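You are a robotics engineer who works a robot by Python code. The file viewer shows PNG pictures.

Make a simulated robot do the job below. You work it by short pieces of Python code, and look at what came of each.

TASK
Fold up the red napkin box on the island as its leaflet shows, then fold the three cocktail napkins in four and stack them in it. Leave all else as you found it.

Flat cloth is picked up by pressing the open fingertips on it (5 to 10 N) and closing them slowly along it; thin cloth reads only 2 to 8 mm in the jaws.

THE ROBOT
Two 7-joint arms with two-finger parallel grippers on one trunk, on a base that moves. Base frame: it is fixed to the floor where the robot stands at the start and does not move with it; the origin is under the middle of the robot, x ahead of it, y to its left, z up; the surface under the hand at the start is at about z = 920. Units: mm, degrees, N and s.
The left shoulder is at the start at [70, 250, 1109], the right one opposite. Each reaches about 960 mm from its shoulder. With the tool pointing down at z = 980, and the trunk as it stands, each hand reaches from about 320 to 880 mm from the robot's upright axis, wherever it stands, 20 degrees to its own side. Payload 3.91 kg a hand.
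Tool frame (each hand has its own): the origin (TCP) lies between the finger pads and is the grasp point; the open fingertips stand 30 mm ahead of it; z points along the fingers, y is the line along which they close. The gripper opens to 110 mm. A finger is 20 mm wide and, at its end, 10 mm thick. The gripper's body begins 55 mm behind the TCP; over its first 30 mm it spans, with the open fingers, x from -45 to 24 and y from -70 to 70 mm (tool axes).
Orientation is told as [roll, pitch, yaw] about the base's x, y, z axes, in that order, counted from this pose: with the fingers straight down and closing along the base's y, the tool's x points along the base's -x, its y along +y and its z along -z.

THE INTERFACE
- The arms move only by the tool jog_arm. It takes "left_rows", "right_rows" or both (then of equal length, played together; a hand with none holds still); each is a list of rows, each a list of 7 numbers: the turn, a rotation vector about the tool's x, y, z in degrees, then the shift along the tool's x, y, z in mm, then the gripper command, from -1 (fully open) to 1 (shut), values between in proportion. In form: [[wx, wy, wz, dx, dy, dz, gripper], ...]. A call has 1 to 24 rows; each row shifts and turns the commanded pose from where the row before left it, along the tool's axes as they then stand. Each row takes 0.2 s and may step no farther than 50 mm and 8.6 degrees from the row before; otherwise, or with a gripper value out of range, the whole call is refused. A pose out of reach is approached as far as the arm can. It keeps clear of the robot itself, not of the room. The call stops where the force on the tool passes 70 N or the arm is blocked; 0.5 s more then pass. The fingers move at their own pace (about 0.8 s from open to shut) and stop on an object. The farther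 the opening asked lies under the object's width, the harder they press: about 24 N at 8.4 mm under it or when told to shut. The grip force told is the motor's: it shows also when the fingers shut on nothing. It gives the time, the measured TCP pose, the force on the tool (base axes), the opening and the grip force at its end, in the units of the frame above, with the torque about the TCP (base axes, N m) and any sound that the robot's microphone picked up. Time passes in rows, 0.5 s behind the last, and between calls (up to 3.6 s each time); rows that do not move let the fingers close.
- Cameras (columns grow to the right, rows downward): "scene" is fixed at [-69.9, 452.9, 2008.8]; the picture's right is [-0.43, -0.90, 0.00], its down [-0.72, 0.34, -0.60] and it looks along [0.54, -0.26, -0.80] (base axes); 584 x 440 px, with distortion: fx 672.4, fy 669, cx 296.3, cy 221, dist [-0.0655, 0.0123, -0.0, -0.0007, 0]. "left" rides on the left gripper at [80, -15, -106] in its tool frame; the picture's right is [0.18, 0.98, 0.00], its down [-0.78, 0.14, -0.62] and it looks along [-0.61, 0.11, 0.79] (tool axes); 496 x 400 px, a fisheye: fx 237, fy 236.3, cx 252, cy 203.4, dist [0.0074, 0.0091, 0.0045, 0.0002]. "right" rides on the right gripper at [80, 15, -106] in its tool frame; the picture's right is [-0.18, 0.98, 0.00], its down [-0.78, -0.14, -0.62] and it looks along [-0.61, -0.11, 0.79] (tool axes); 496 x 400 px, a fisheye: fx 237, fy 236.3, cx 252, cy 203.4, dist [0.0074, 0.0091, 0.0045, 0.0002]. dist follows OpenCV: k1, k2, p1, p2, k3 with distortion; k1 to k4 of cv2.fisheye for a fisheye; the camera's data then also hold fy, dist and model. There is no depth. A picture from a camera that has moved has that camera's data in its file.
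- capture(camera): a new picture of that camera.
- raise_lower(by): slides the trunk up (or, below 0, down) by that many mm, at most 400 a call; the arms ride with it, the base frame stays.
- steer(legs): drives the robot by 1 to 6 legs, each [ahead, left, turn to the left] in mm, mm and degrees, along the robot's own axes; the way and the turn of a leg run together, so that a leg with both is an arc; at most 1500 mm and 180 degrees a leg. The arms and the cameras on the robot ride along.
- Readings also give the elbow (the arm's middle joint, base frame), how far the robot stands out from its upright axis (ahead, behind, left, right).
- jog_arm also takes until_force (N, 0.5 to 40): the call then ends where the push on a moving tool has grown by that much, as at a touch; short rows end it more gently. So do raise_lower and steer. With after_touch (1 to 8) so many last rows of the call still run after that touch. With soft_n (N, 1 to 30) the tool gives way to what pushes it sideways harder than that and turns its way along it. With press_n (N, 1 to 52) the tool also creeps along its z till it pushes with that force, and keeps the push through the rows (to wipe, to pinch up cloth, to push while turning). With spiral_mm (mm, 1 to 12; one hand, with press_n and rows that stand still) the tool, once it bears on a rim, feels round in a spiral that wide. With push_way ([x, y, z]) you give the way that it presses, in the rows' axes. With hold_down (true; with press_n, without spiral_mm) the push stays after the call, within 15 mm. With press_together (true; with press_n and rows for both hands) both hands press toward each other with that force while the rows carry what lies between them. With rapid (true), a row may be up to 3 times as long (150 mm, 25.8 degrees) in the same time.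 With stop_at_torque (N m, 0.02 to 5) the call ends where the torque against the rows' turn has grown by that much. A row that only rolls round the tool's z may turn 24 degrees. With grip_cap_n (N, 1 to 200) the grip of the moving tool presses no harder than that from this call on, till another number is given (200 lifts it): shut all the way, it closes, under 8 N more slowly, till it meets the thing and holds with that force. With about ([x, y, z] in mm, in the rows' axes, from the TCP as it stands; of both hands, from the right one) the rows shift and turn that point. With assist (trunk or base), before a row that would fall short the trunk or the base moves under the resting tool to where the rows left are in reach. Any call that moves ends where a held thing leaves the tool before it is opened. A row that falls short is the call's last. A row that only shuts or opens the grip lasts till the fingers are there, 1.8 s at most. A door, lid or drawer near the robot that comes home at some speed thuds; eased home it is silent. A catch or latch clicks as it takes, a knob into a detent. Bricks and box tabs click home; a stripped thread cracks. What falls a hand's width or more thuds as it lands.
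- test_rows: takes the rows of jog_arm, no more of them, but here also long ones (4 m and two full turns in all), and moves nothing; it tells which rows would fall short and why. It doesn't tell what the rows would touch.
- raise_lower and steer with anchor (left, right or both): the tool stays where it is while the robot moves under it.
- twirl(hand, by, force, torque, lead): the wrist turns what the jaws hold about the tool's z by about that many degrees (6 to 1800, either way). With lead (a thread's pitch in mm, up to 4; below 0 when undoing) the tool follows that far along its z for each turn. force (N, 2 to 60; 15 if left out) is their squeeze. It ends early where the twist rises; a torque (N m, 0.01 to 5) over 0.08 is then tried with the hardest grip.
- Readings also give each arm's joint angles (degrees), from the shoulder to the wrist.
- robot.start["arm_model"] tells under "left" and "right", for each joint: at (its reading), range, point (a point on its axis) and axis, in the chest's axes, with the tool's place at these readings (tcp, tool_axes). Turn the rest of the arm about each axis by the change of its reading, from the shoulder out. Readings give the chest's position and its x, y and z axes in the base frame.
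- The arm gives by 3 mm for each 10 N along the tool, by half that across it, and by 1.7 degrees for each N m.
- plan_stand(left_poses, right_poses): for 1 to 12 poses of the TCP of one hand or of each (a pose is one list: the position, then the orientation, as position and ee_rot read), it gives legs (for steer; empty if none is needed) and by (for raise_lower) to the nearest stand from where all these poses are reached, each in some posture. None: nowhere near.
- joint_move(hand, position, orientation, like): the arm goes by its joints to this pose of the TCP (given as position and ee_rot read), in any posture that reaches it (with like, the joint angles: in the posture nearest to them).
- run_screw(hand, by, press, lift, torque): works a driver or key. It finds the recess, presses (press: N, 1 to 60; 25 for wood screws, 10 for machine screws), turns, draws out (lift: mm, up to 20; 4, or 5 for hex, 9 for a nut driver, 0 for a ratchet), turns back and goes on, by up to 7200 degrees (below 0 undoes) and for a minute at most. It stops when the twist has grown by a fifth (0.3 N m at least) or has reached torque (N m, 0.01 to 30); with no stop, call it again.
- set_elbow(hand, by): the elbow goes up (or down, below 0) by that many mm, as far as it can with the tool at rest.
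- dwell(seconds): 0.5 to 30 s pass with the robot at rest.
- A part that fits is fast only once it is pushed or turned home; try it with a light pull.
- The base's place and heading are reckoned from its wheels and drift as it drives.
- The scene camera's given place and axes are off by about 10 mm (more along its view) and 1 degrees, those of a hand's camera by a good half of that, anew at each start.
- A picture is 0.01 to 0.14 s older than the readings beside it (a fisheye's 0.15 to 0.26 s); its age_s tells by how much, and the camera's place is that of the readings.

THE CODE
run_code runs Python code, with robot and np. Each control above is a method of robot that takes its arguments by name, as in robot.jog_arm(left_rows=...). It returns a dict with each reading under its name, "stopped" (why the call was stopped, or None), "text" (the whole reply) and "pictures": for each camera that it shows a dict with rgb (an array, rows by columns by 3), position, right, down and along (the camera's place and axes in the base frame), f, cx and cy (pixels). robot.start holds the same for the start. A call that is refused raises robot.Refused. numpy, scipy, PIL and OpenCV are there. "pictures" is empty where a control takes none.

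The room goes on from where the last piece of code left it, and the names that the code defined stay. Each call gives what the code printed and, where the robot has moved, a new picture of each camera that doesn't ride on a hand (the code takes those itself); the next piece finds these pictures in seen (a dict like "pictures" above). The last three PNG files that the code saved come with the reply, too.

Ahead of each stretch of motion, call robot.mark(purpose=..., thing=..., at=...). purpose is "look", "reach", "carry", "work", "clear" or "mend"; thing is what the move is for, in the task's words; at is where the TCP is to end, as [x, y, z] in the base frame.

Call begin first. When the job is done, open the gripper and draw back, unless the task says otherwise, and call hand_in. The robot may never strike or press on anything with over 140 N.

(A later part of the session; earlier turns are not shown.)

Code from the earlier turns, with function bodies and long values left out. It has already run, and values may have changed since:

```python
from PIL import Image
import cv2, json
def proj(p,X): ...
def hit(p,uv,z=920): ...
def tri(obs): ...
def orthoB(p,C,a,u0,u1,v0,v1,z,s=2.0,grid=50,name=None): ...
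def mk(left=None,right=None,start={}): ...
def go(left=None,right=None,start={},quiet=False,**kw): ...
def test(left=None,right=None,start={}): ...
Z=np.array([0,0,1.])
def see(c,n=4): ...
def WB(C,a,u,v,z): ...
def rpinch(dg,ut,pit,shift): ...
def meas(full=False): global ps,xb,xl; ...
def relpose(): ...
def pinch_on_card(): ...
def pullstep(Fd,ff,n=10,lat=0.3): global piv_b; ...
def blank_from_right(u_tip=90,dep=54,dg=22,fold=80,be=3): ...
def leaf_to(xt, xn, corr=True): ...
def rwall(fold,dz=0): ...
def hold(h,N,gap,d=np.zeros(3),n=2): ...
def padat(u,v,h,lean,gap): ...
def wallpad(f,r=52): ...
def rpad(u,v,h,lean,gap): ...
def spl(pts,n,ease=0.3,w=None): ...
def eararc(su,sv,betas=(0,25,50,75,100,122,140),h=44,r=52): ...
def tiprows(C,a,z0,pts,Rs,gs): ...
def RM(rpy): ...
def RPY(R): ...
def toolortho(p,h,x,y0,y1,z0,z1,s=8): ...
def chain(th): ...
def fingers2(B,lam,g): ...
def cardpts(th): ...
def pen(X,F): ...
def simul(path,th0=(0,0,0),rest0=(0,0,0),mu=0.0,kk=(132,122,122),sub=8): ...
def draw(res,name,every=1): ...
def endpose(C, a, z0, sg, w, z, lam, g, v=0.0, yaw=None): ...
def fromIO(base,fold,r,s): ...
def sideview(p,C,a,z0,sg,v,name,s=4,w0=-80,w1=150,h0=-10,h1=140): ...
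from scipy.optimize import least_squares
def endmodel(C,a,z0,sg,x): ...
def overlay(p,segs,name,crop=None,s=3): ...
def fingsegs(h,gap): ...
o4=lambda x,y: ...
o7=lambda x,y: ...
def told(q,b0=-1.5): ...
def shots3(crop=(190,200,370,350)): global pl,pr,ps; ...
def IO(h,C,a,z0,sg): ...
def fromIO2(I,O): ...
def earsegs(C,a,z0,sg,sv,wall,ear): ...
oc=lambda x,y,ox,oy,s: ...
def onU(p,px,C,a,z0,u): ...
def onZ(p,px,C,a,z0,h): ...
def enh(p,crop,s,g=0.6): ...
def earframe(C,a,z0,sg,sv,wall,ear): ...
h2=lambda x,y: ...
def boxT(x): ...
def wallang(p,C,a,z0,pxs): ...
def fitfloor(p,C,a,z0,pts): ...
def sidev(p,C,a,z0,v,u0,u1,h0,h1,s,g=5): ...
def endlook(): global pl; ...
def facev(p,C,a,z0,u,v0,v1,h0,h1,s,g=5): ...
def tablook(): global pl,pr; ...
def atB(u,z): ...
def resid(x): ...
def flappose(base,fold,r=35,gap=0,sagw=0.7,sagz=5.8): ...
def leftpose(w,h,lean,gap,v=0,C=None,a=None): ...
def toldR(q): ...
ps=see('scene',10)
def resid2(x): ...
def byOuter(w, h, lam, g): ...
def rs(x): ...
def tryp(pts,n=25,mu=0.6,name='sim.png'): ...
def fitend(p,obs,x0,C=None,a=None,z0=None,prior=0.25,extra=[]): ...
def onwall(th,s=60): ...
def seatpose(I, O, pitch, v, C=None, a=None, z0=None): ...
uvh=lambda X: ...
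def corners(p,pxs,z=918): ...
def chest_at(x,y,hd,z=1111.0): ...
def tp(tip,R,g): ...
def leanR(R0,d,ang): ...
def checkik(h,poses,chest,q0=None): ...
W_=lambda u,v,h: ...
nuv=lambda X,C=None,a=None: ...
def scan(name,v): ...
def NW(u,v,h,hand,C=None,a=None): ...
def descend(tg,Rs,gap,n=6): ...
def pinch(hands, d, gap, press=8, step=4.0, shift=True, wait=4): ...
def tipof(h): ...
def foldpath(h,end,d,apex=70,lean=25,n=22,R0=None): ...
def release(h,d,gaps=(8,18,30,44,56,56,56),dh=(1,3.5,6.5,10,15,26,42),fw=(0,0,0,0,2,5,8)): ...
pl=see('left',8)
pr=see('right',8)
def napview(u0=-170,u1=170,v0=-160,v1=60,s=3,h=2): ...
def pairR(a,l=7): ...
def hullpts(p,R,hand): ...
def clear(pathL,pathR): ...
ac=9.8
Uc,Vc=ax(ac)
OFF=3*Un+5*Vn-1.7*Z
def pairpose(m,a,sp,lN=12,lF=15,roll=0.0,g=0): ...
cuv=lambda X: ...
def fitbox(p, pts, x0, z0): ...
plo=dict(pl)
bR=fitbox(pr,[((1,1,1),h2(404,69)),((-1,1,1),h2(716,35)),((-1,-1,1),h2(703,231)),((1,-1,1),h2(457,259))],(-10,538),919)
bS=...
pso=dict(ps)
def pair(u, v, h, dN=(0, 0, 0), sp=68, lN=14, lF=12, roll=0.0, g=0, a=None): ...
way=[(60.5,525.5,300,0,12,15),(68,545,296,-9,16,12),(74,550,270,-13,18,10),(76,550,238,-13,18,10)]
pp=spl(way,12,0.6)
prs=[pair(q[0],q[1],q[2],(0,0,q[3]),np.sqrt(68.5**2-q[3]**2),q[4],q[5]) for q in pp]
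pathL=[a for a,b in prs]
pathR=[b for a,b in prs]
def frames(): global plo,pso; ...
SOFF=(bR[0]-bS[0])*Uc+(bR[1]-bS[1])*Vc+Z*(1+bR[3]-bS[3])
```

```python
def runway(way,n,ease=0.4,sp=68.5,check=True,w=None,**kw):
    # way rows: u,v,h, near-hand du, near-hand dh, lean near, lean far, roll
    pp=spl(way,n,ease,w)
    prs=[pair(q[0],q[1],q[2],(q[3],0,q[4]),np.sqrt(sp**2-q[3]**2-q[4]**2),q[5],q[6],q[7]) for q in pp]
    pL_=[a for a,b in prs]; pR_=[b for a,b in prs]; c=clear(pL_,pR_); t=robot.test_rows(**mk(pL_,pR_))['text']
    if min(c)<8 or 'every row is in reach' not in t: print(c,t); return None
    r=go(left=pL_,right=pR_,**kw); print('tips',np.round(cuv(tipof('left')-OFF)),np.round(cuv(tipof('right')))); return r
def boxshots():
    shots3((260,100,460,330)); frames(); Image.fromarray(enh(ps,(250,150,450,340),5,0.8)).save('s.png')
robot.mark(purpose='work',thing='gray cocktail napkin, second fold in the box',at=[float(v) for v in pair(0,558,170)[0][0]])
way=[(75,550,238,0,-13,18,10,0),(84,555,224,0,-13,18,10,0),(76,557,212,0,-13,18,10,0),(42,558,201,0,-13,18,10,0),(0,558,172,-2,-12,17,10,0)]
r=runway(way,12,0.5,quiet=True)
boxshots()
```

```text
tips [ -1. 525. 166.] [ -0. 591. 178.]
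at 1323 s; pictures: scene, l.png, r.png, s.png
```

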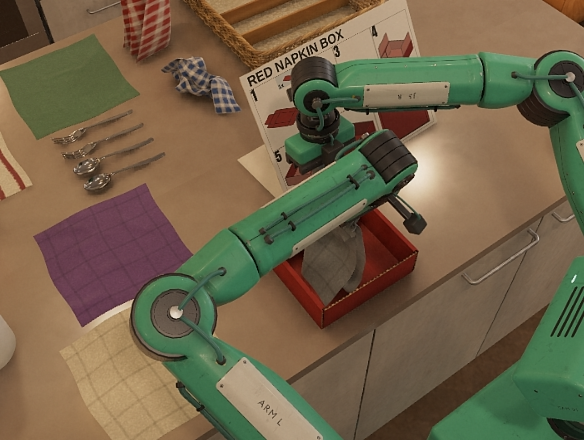

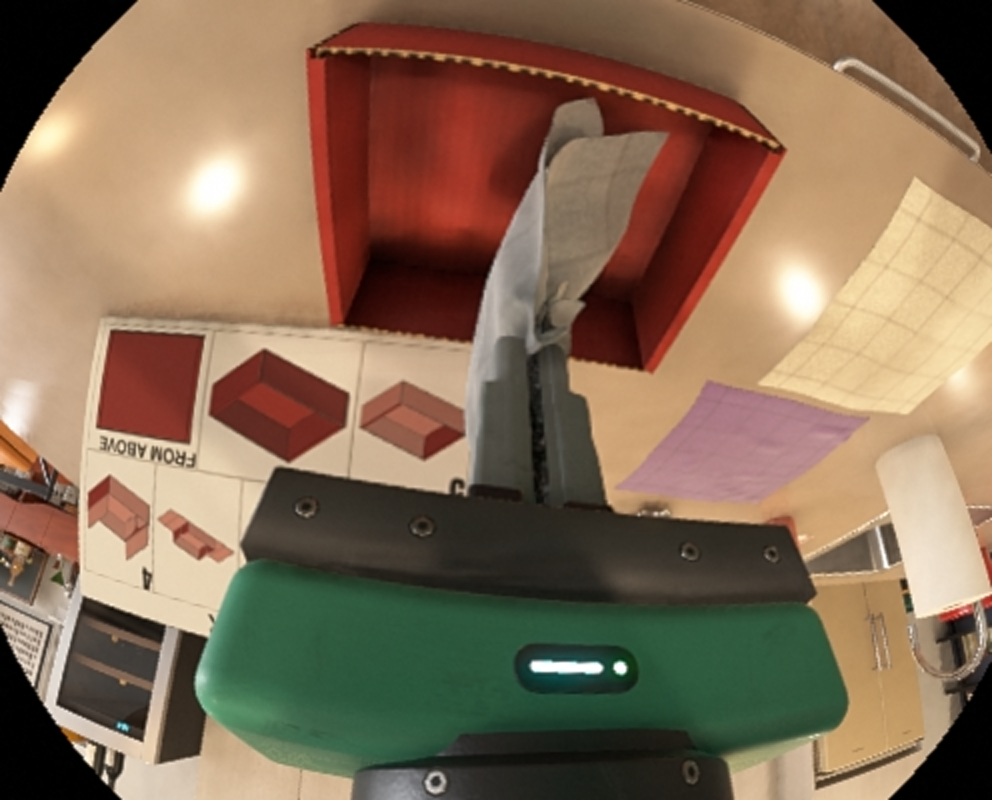

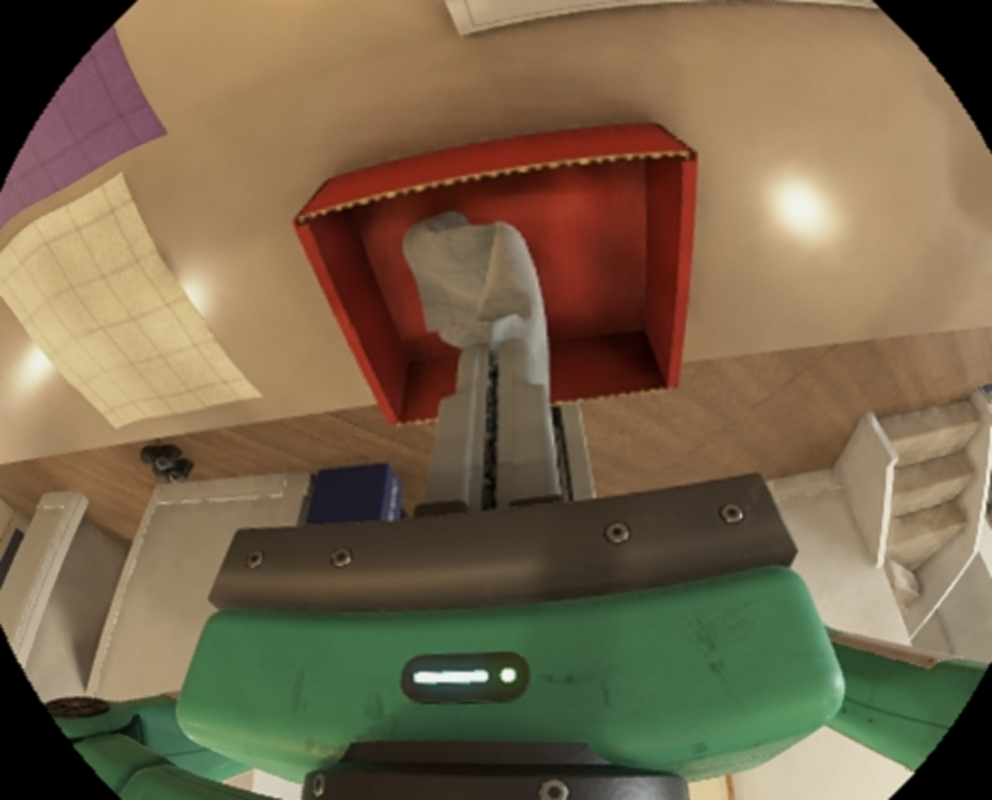

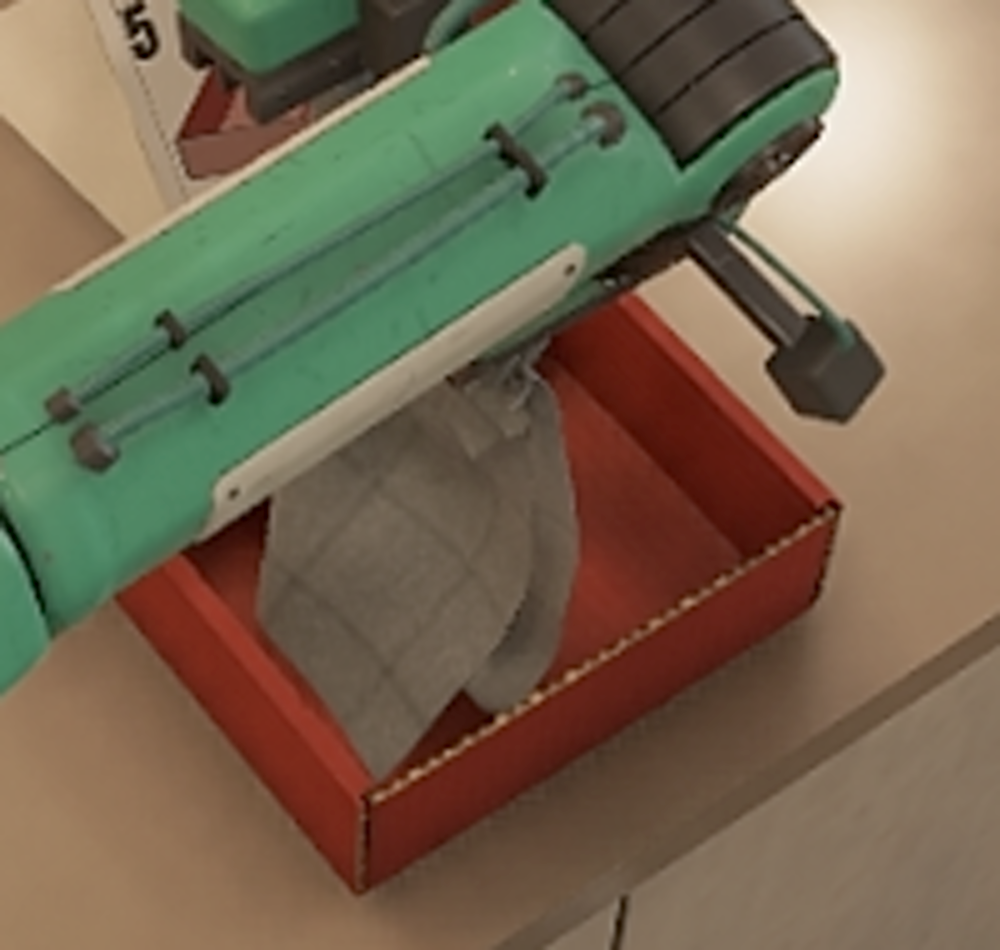

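```python
pl=see('left',8); pr=see('right',8); frames()
Image.fromarray(np.hstack([enh(pl,(230,35,350,175),6,0.7),enh(pr,(180,85,300,225),6,0.7)])).save('o.png')
for q in [(669,132),(597,99),(557,106),(603,135),(612,262)]: print(q,np.round(cuv(hit(plo,h2(*q),923))))
for q in [(403,240),(420,221),(455,212),(470,224),(510,225)]: print(q,np.round(cuv(hit(pr,h2(*q),925))))
```

```text
(669, 132) [ 73. 483.   4.]
(597, 99) [ 26. 475.   4.]
(557, 106) [  6. 485.   4.]
(603, 135) [ 36. 497.   4.]
(612, 262) [ 70. 587.   4.]
(403, 240) [ 66. 564.   6.]
(420, 221) [ 50. 575.   6.]
(455, 212) [ 26. 577.   6.]
(470, 224) [ 18. 566.   6.]
(510, 225) [ -8. 560.   6.]
at 1323 s; pictures: o.png
```

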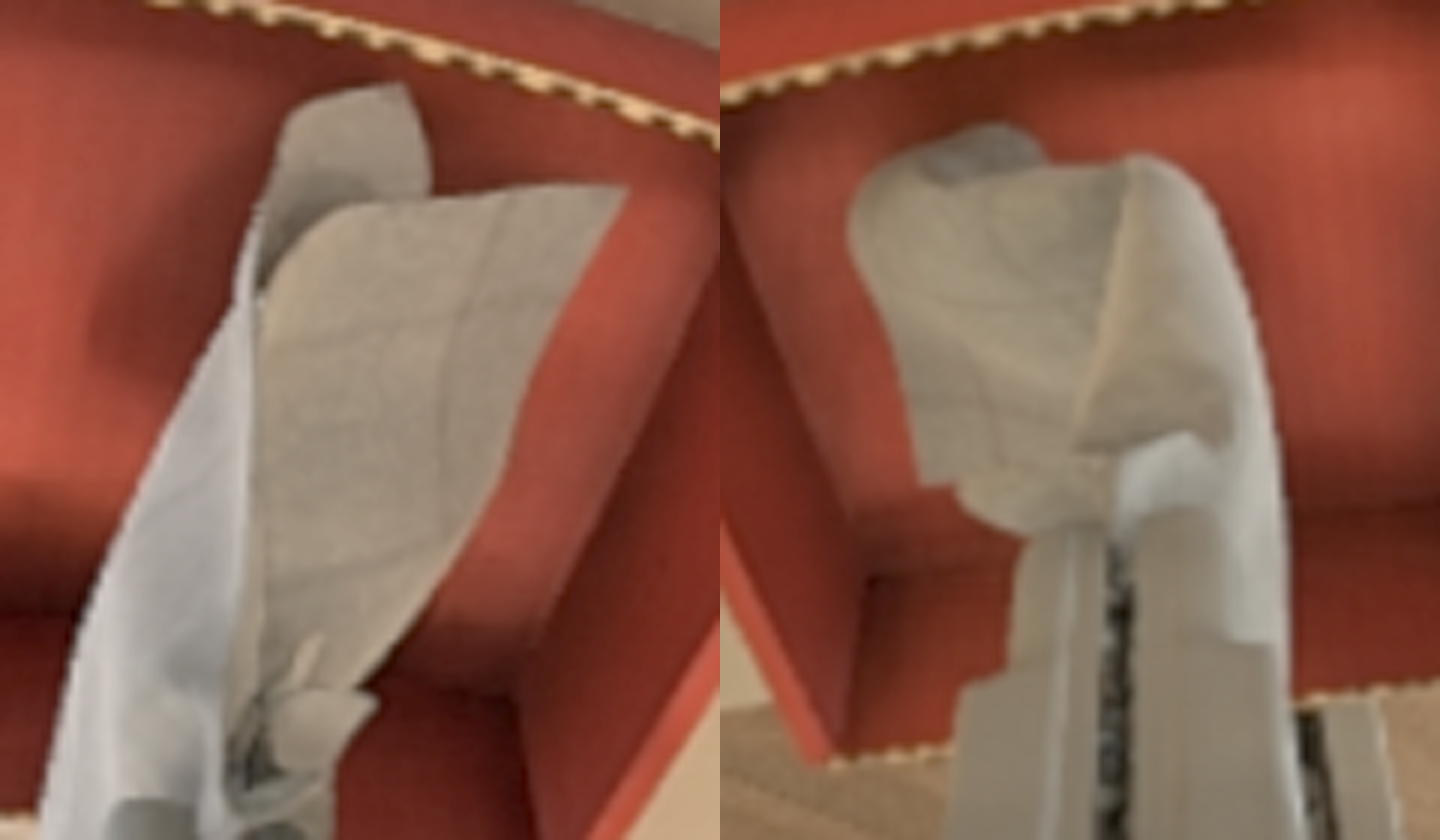

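```python
way=[(0,558,172,-2,-12,17,10,0),(-35,558,142,-4,-11,16,11,0),(-62,558,112,-6,-9,15,11,0),(-76,558,96,-7,-8,15,11,0)]
r=runway(way,10,0.5,quiet=True)
boxshots()
Image.fromarray(np.hstack([enh(pl,(200,20,380,200),4,0.7),enh(pr,(130,60,310,240),4,0.7)])).save('r.png')
```

```text
tips [-80. 524.  93.] [-71. 592. 100.]
at 1326 s; pictures: scene, l.png, s.png, r.png
```

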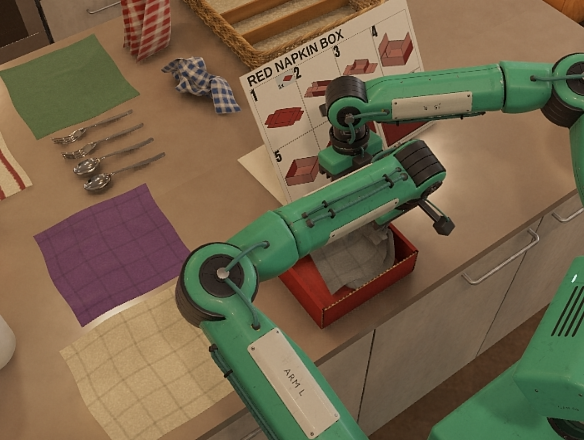

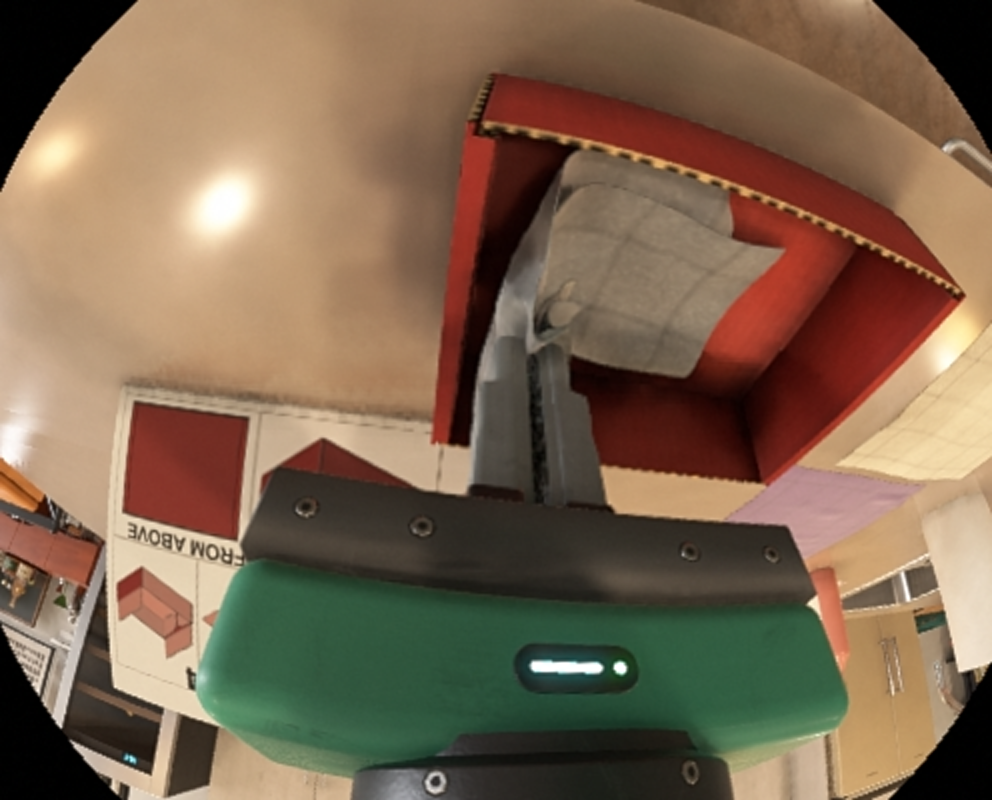

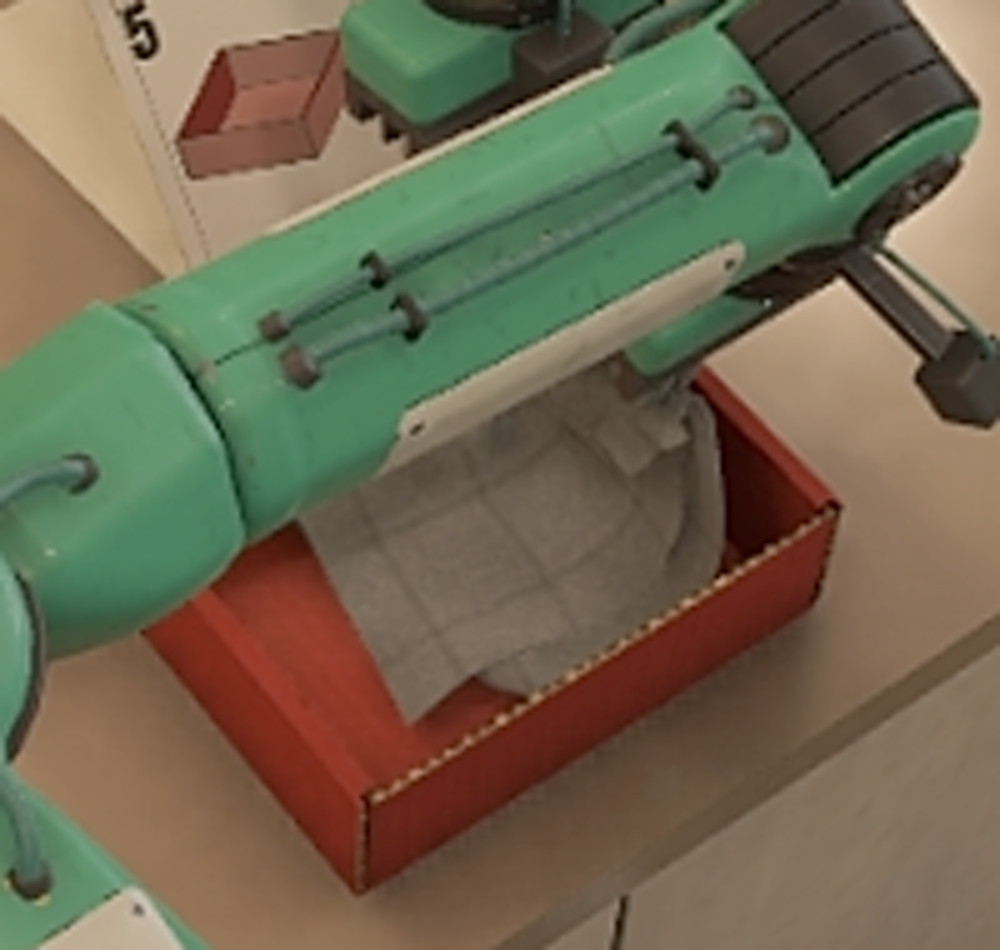

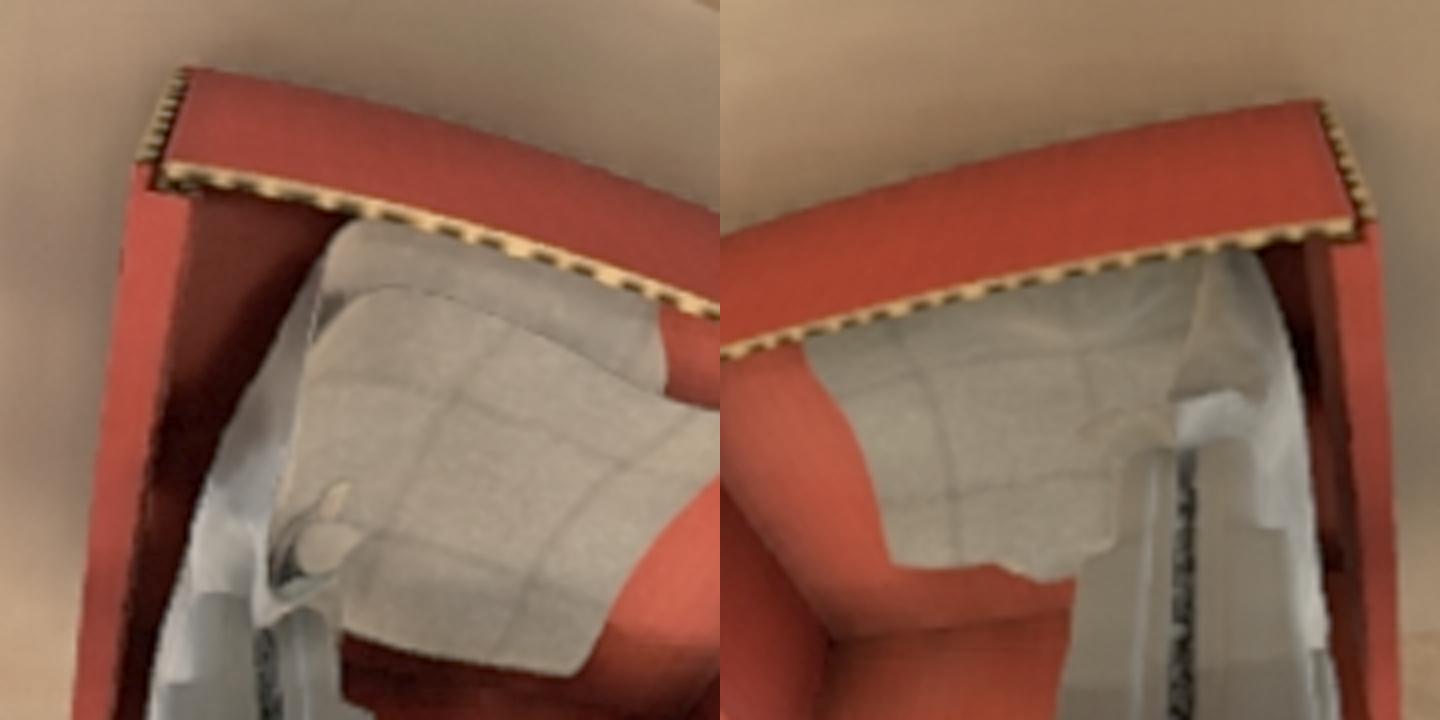

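```python
def boxview(h=5,s=3.2,name='o.png'):
    C0=np.zeros(3); ims=[orthoB(p,C0,ac,-120,110,435,635,919+h,s,20) for p in (plo,pr,pso)]
    Image.fromarray(np.clip((np.hstack(ims)/255.)**0.75*255,0,255).astype(np.uint8)).save(name)
boxview(6,2.6)
```

```text
at 1326 s; pictures: o.png
```

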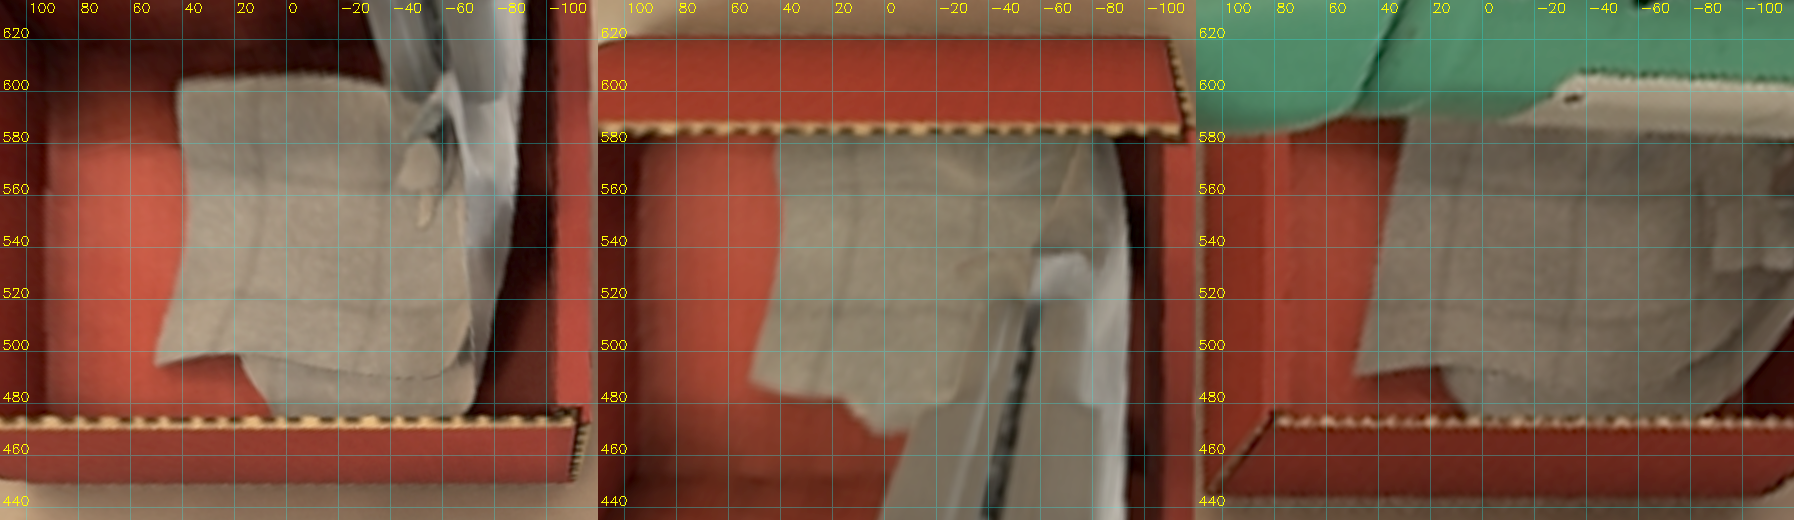

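```python
pl=see('left',12); ps=see('scene',12); frames()
def stretch(im,lo=5,hi=99):
    g=cv2.cvtColor(im,cv2.COLOR_RGB2GRAY).astype(float); m=(np.abs(im[...,0].astype(int)-im[...,1])<0.22*im[...,0]) & (im[...,1]<im[...,0]+5)
    a,b=np.percentile(g[m],[lo,hi]); o=np.clip((g-a)/(b-a),0,1)*255; o=np.repeat(o[...,None],3,2).astype(np.uint8); o[~m]=im[~m]; return o
ims=[stretch(orthoB(p,np.zeros(3),ac,-90,60,450,560,924,5,0)) for p in (plo,pso)]
Image.fromarray(np.hstack(ims)).save('o.png')
```

```text
at 1326 s; pictures: o.png
```

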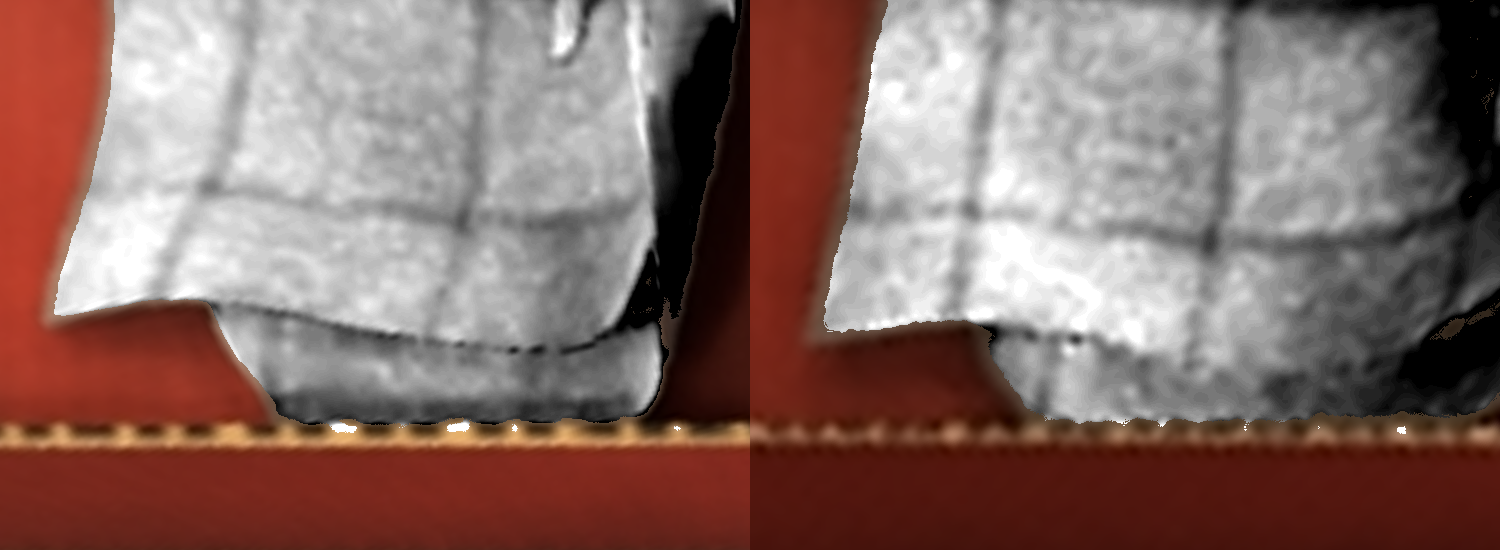

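```python
robot.mark(purpose='mend',thing='gray cocktail napkin, tucked corner',at=[float(v) for v in pair(160,548,245)[0][0]])
way=[(-76,558,96,-7,-8,15,11,0),(-45,556,165,-3,-11,17,9,0),(10,552,265,0,-12,19,7,0),(85,549,304,0,-12,20,6,0),(152,548,292,0,-12,20,6,0),(163,548,243,0,-12,19,7,0)]
r=runway(way,24,0.5,quiet=True)
if r: boxshots()
```

```text
tips [163. 515. 237.] [163. 581. 249.]
at 1332 s; pictures: scene, l.png, r.png, s.png
```

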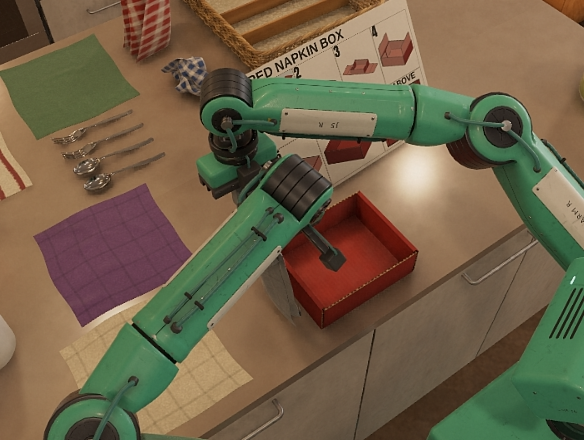

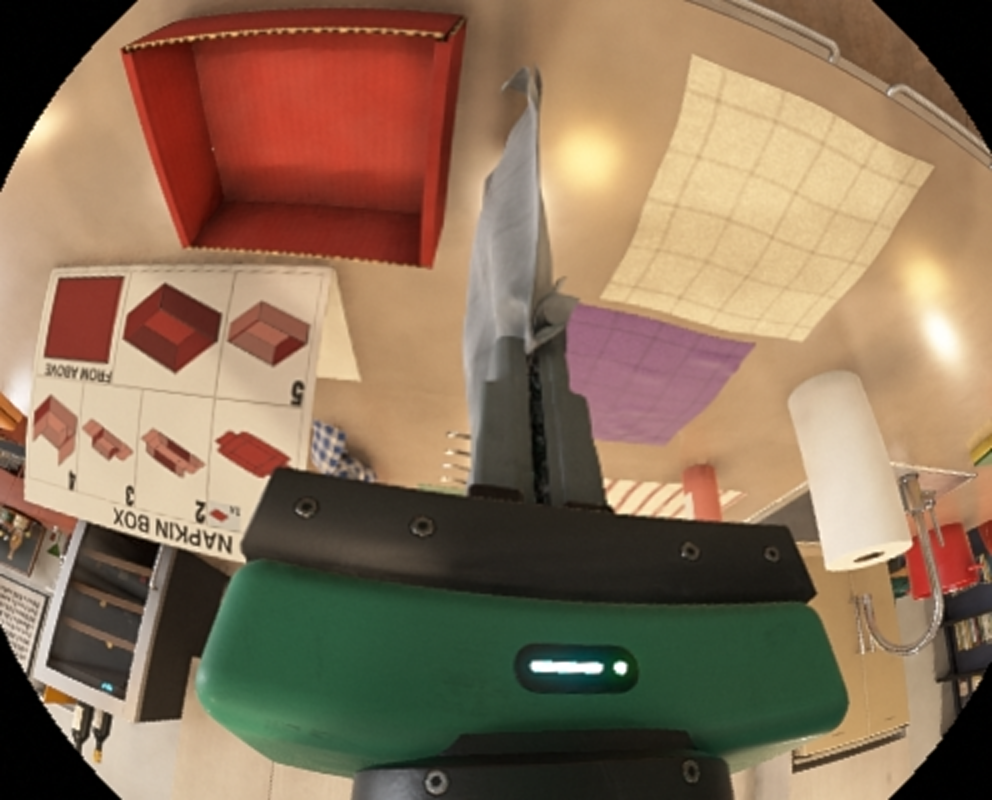

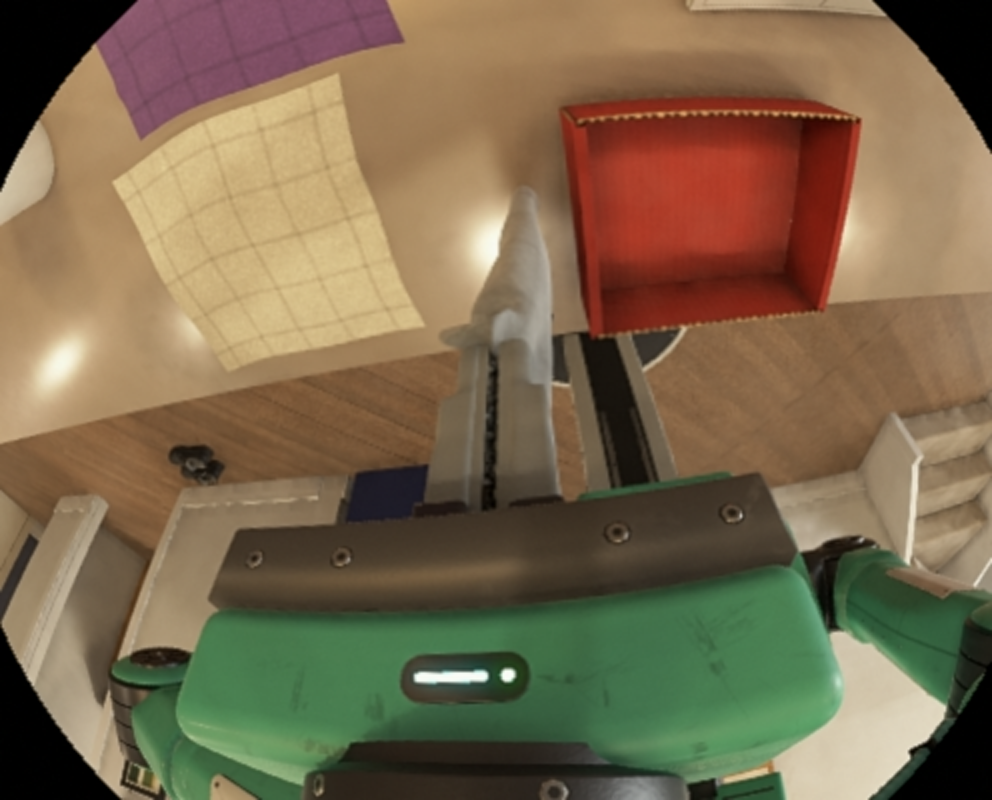

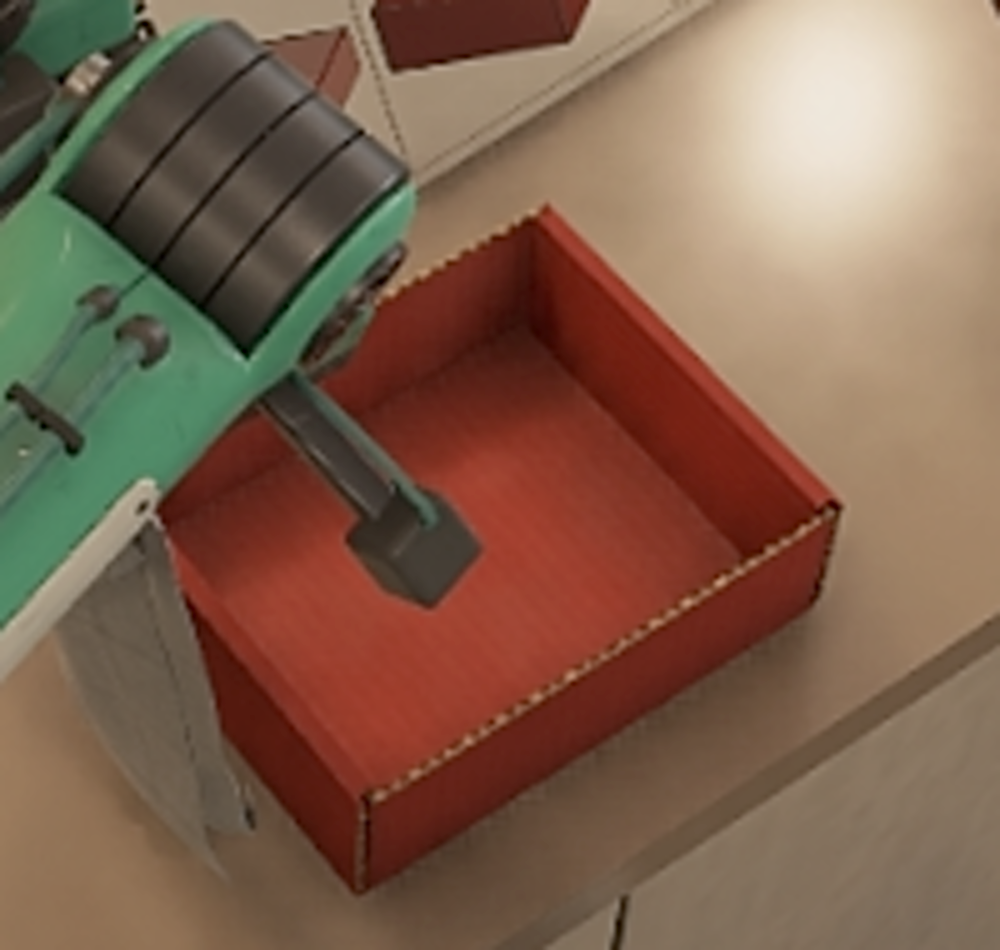

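```python
way=[(163,548,243,0,-12,19,7,0),(95,550,222,-1,-12,18,8,0),(20,553,180,-3,-11,17,9,0),(-45,555,140,-6,-9,16,10,0)]
r=runway(way,16,0.5,quiet=True)
if r: boxshots()
```

```text
tips [-47. 523. 135.] [-41. 589. 145.]
at 1336 s; pictures: scene, l.png, r.png, s.png
```

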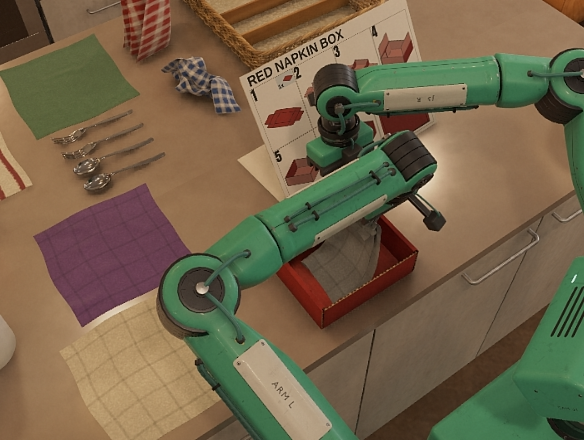

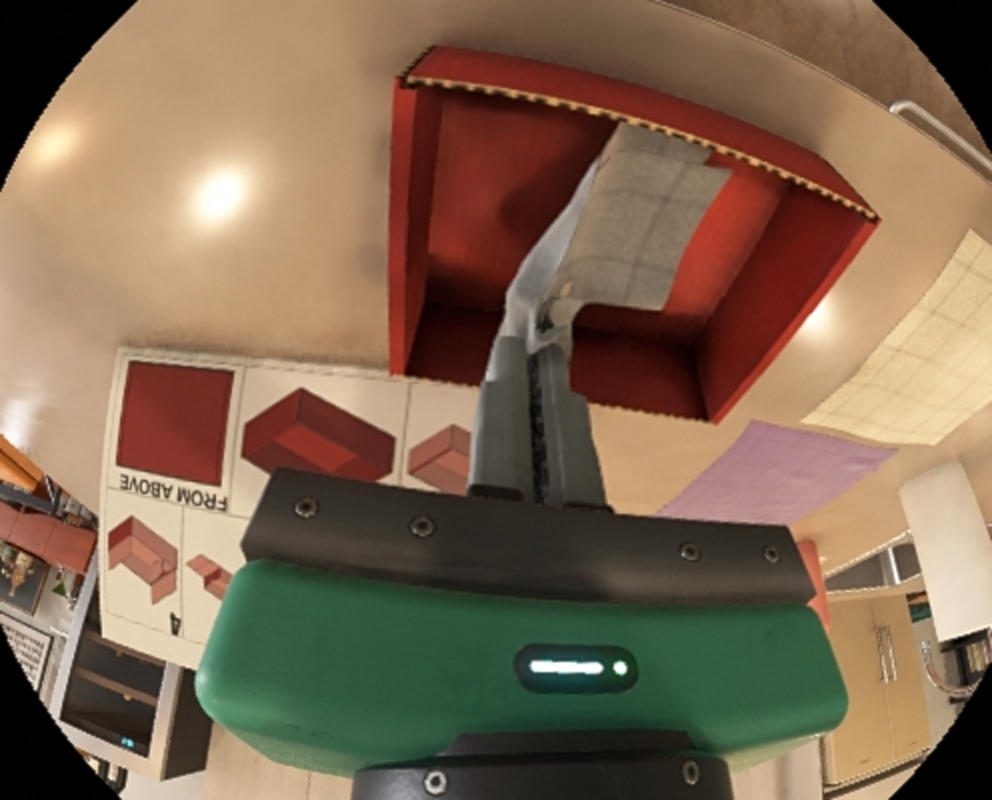

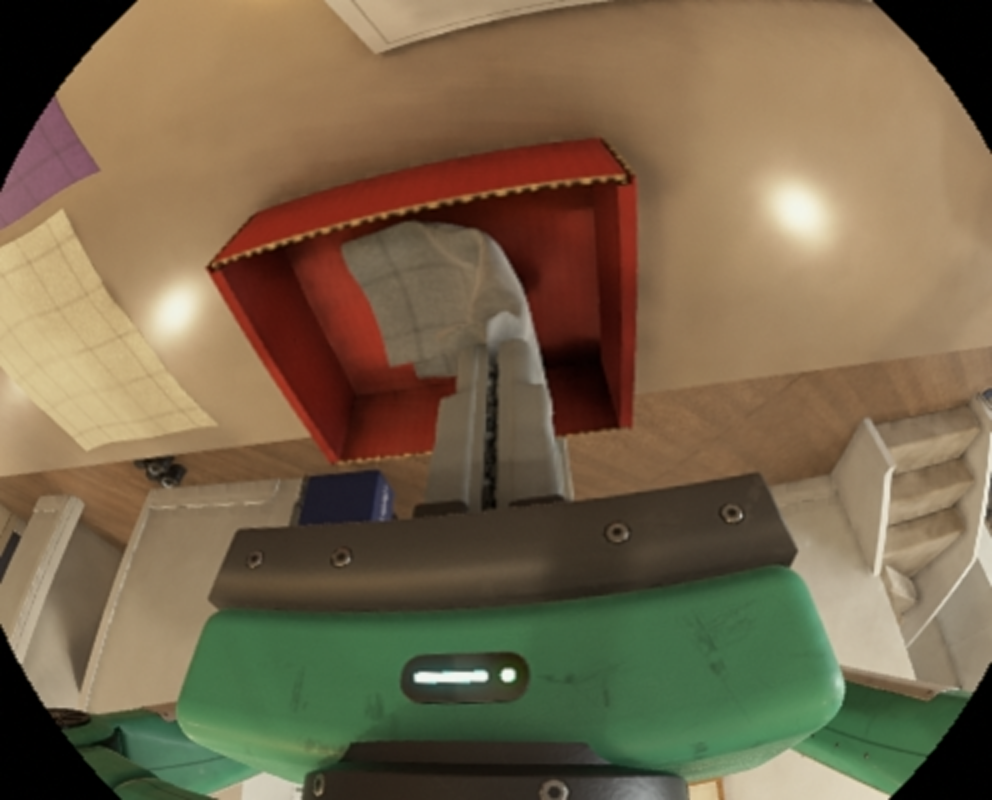

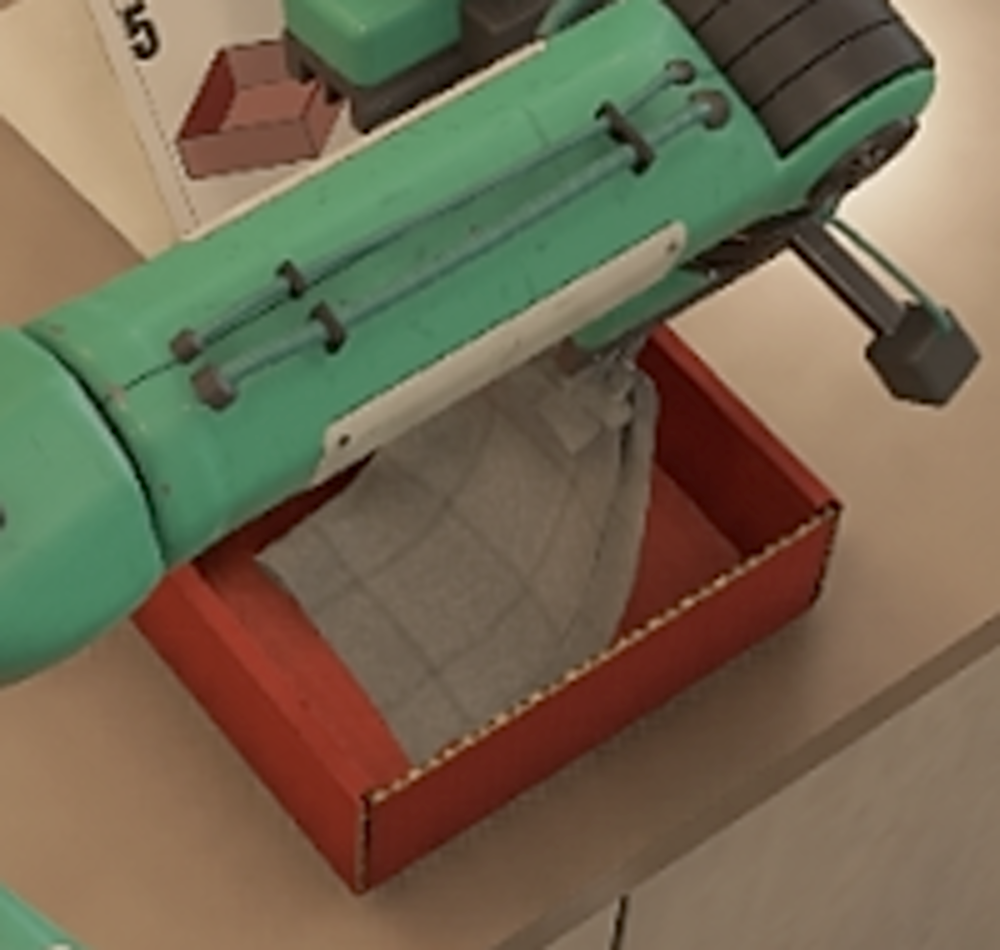

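```python
pl=see('left',10); pr=see('right',10); frames(); boxview(6,2.6)
ims=[stretch(orthoB(p,np.zeros(3),ac,-50,90,440,620,924,4.5,0)) for p in (plo,pr)]
Image.fromarray(np.hstack(ims)).save('o2.png')
```

```text
at 1336 s; pictures: o.png, o2.png
```

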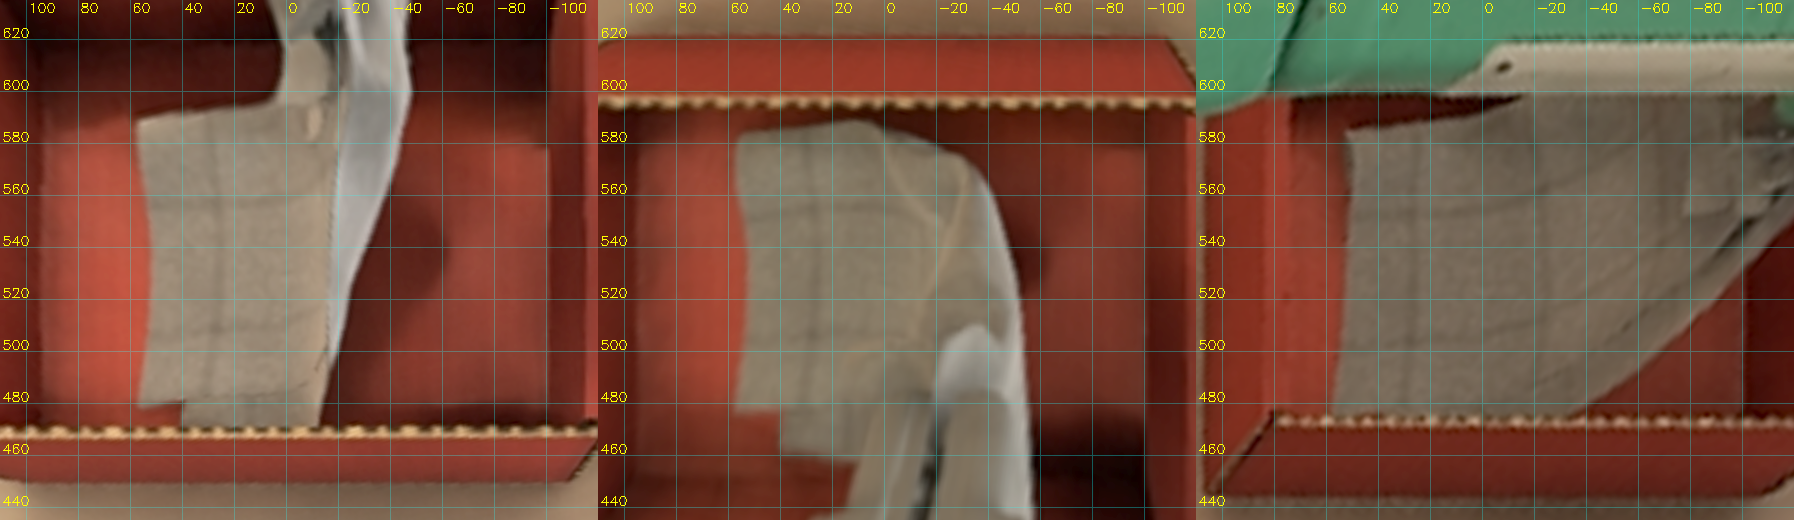

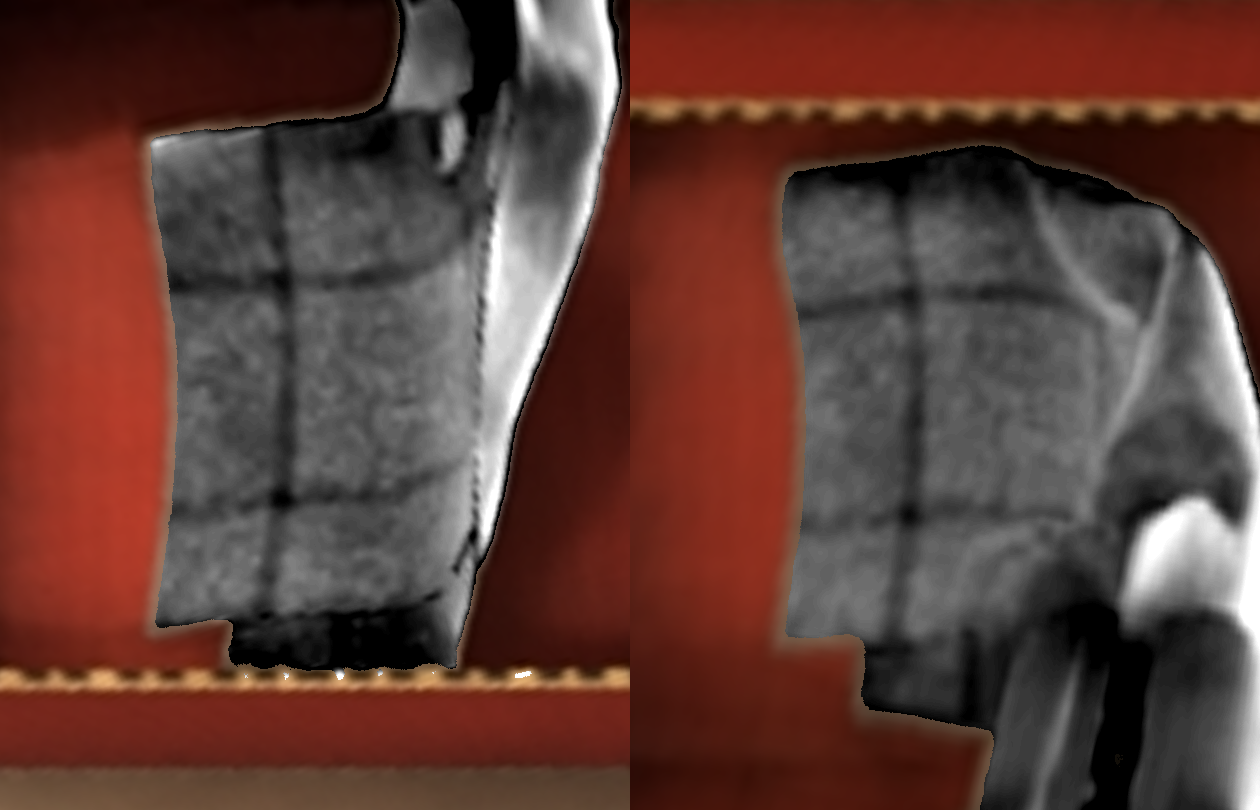

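```python
robot.mark(purpose='work',thing='gray cocktail napkin, second fold in the box',at=[float(v) for v in pair(10,540,24)[0][0]])
way=[(-44.5,555,140,-6,-9,16,10,0),(-60,552,108,-5,-7,15,11,0),(-54,547,88,-4,-5,14,12,0),(-30,543,74,-2,-3,14,12,0),(-4,541,50,-1,-1,14,12,0),(10,540,24,0,0,14,12,0)]
r=runway(way,18,0.4,quiet=True)
if r: boxshots(); boxview(12,2.6,'s.png')
```

```text
tips [ 10. 506.  25.] [ 10. 573.  24.]
at 1340 s; pictures: scene, l.png, r.png, s.png
```

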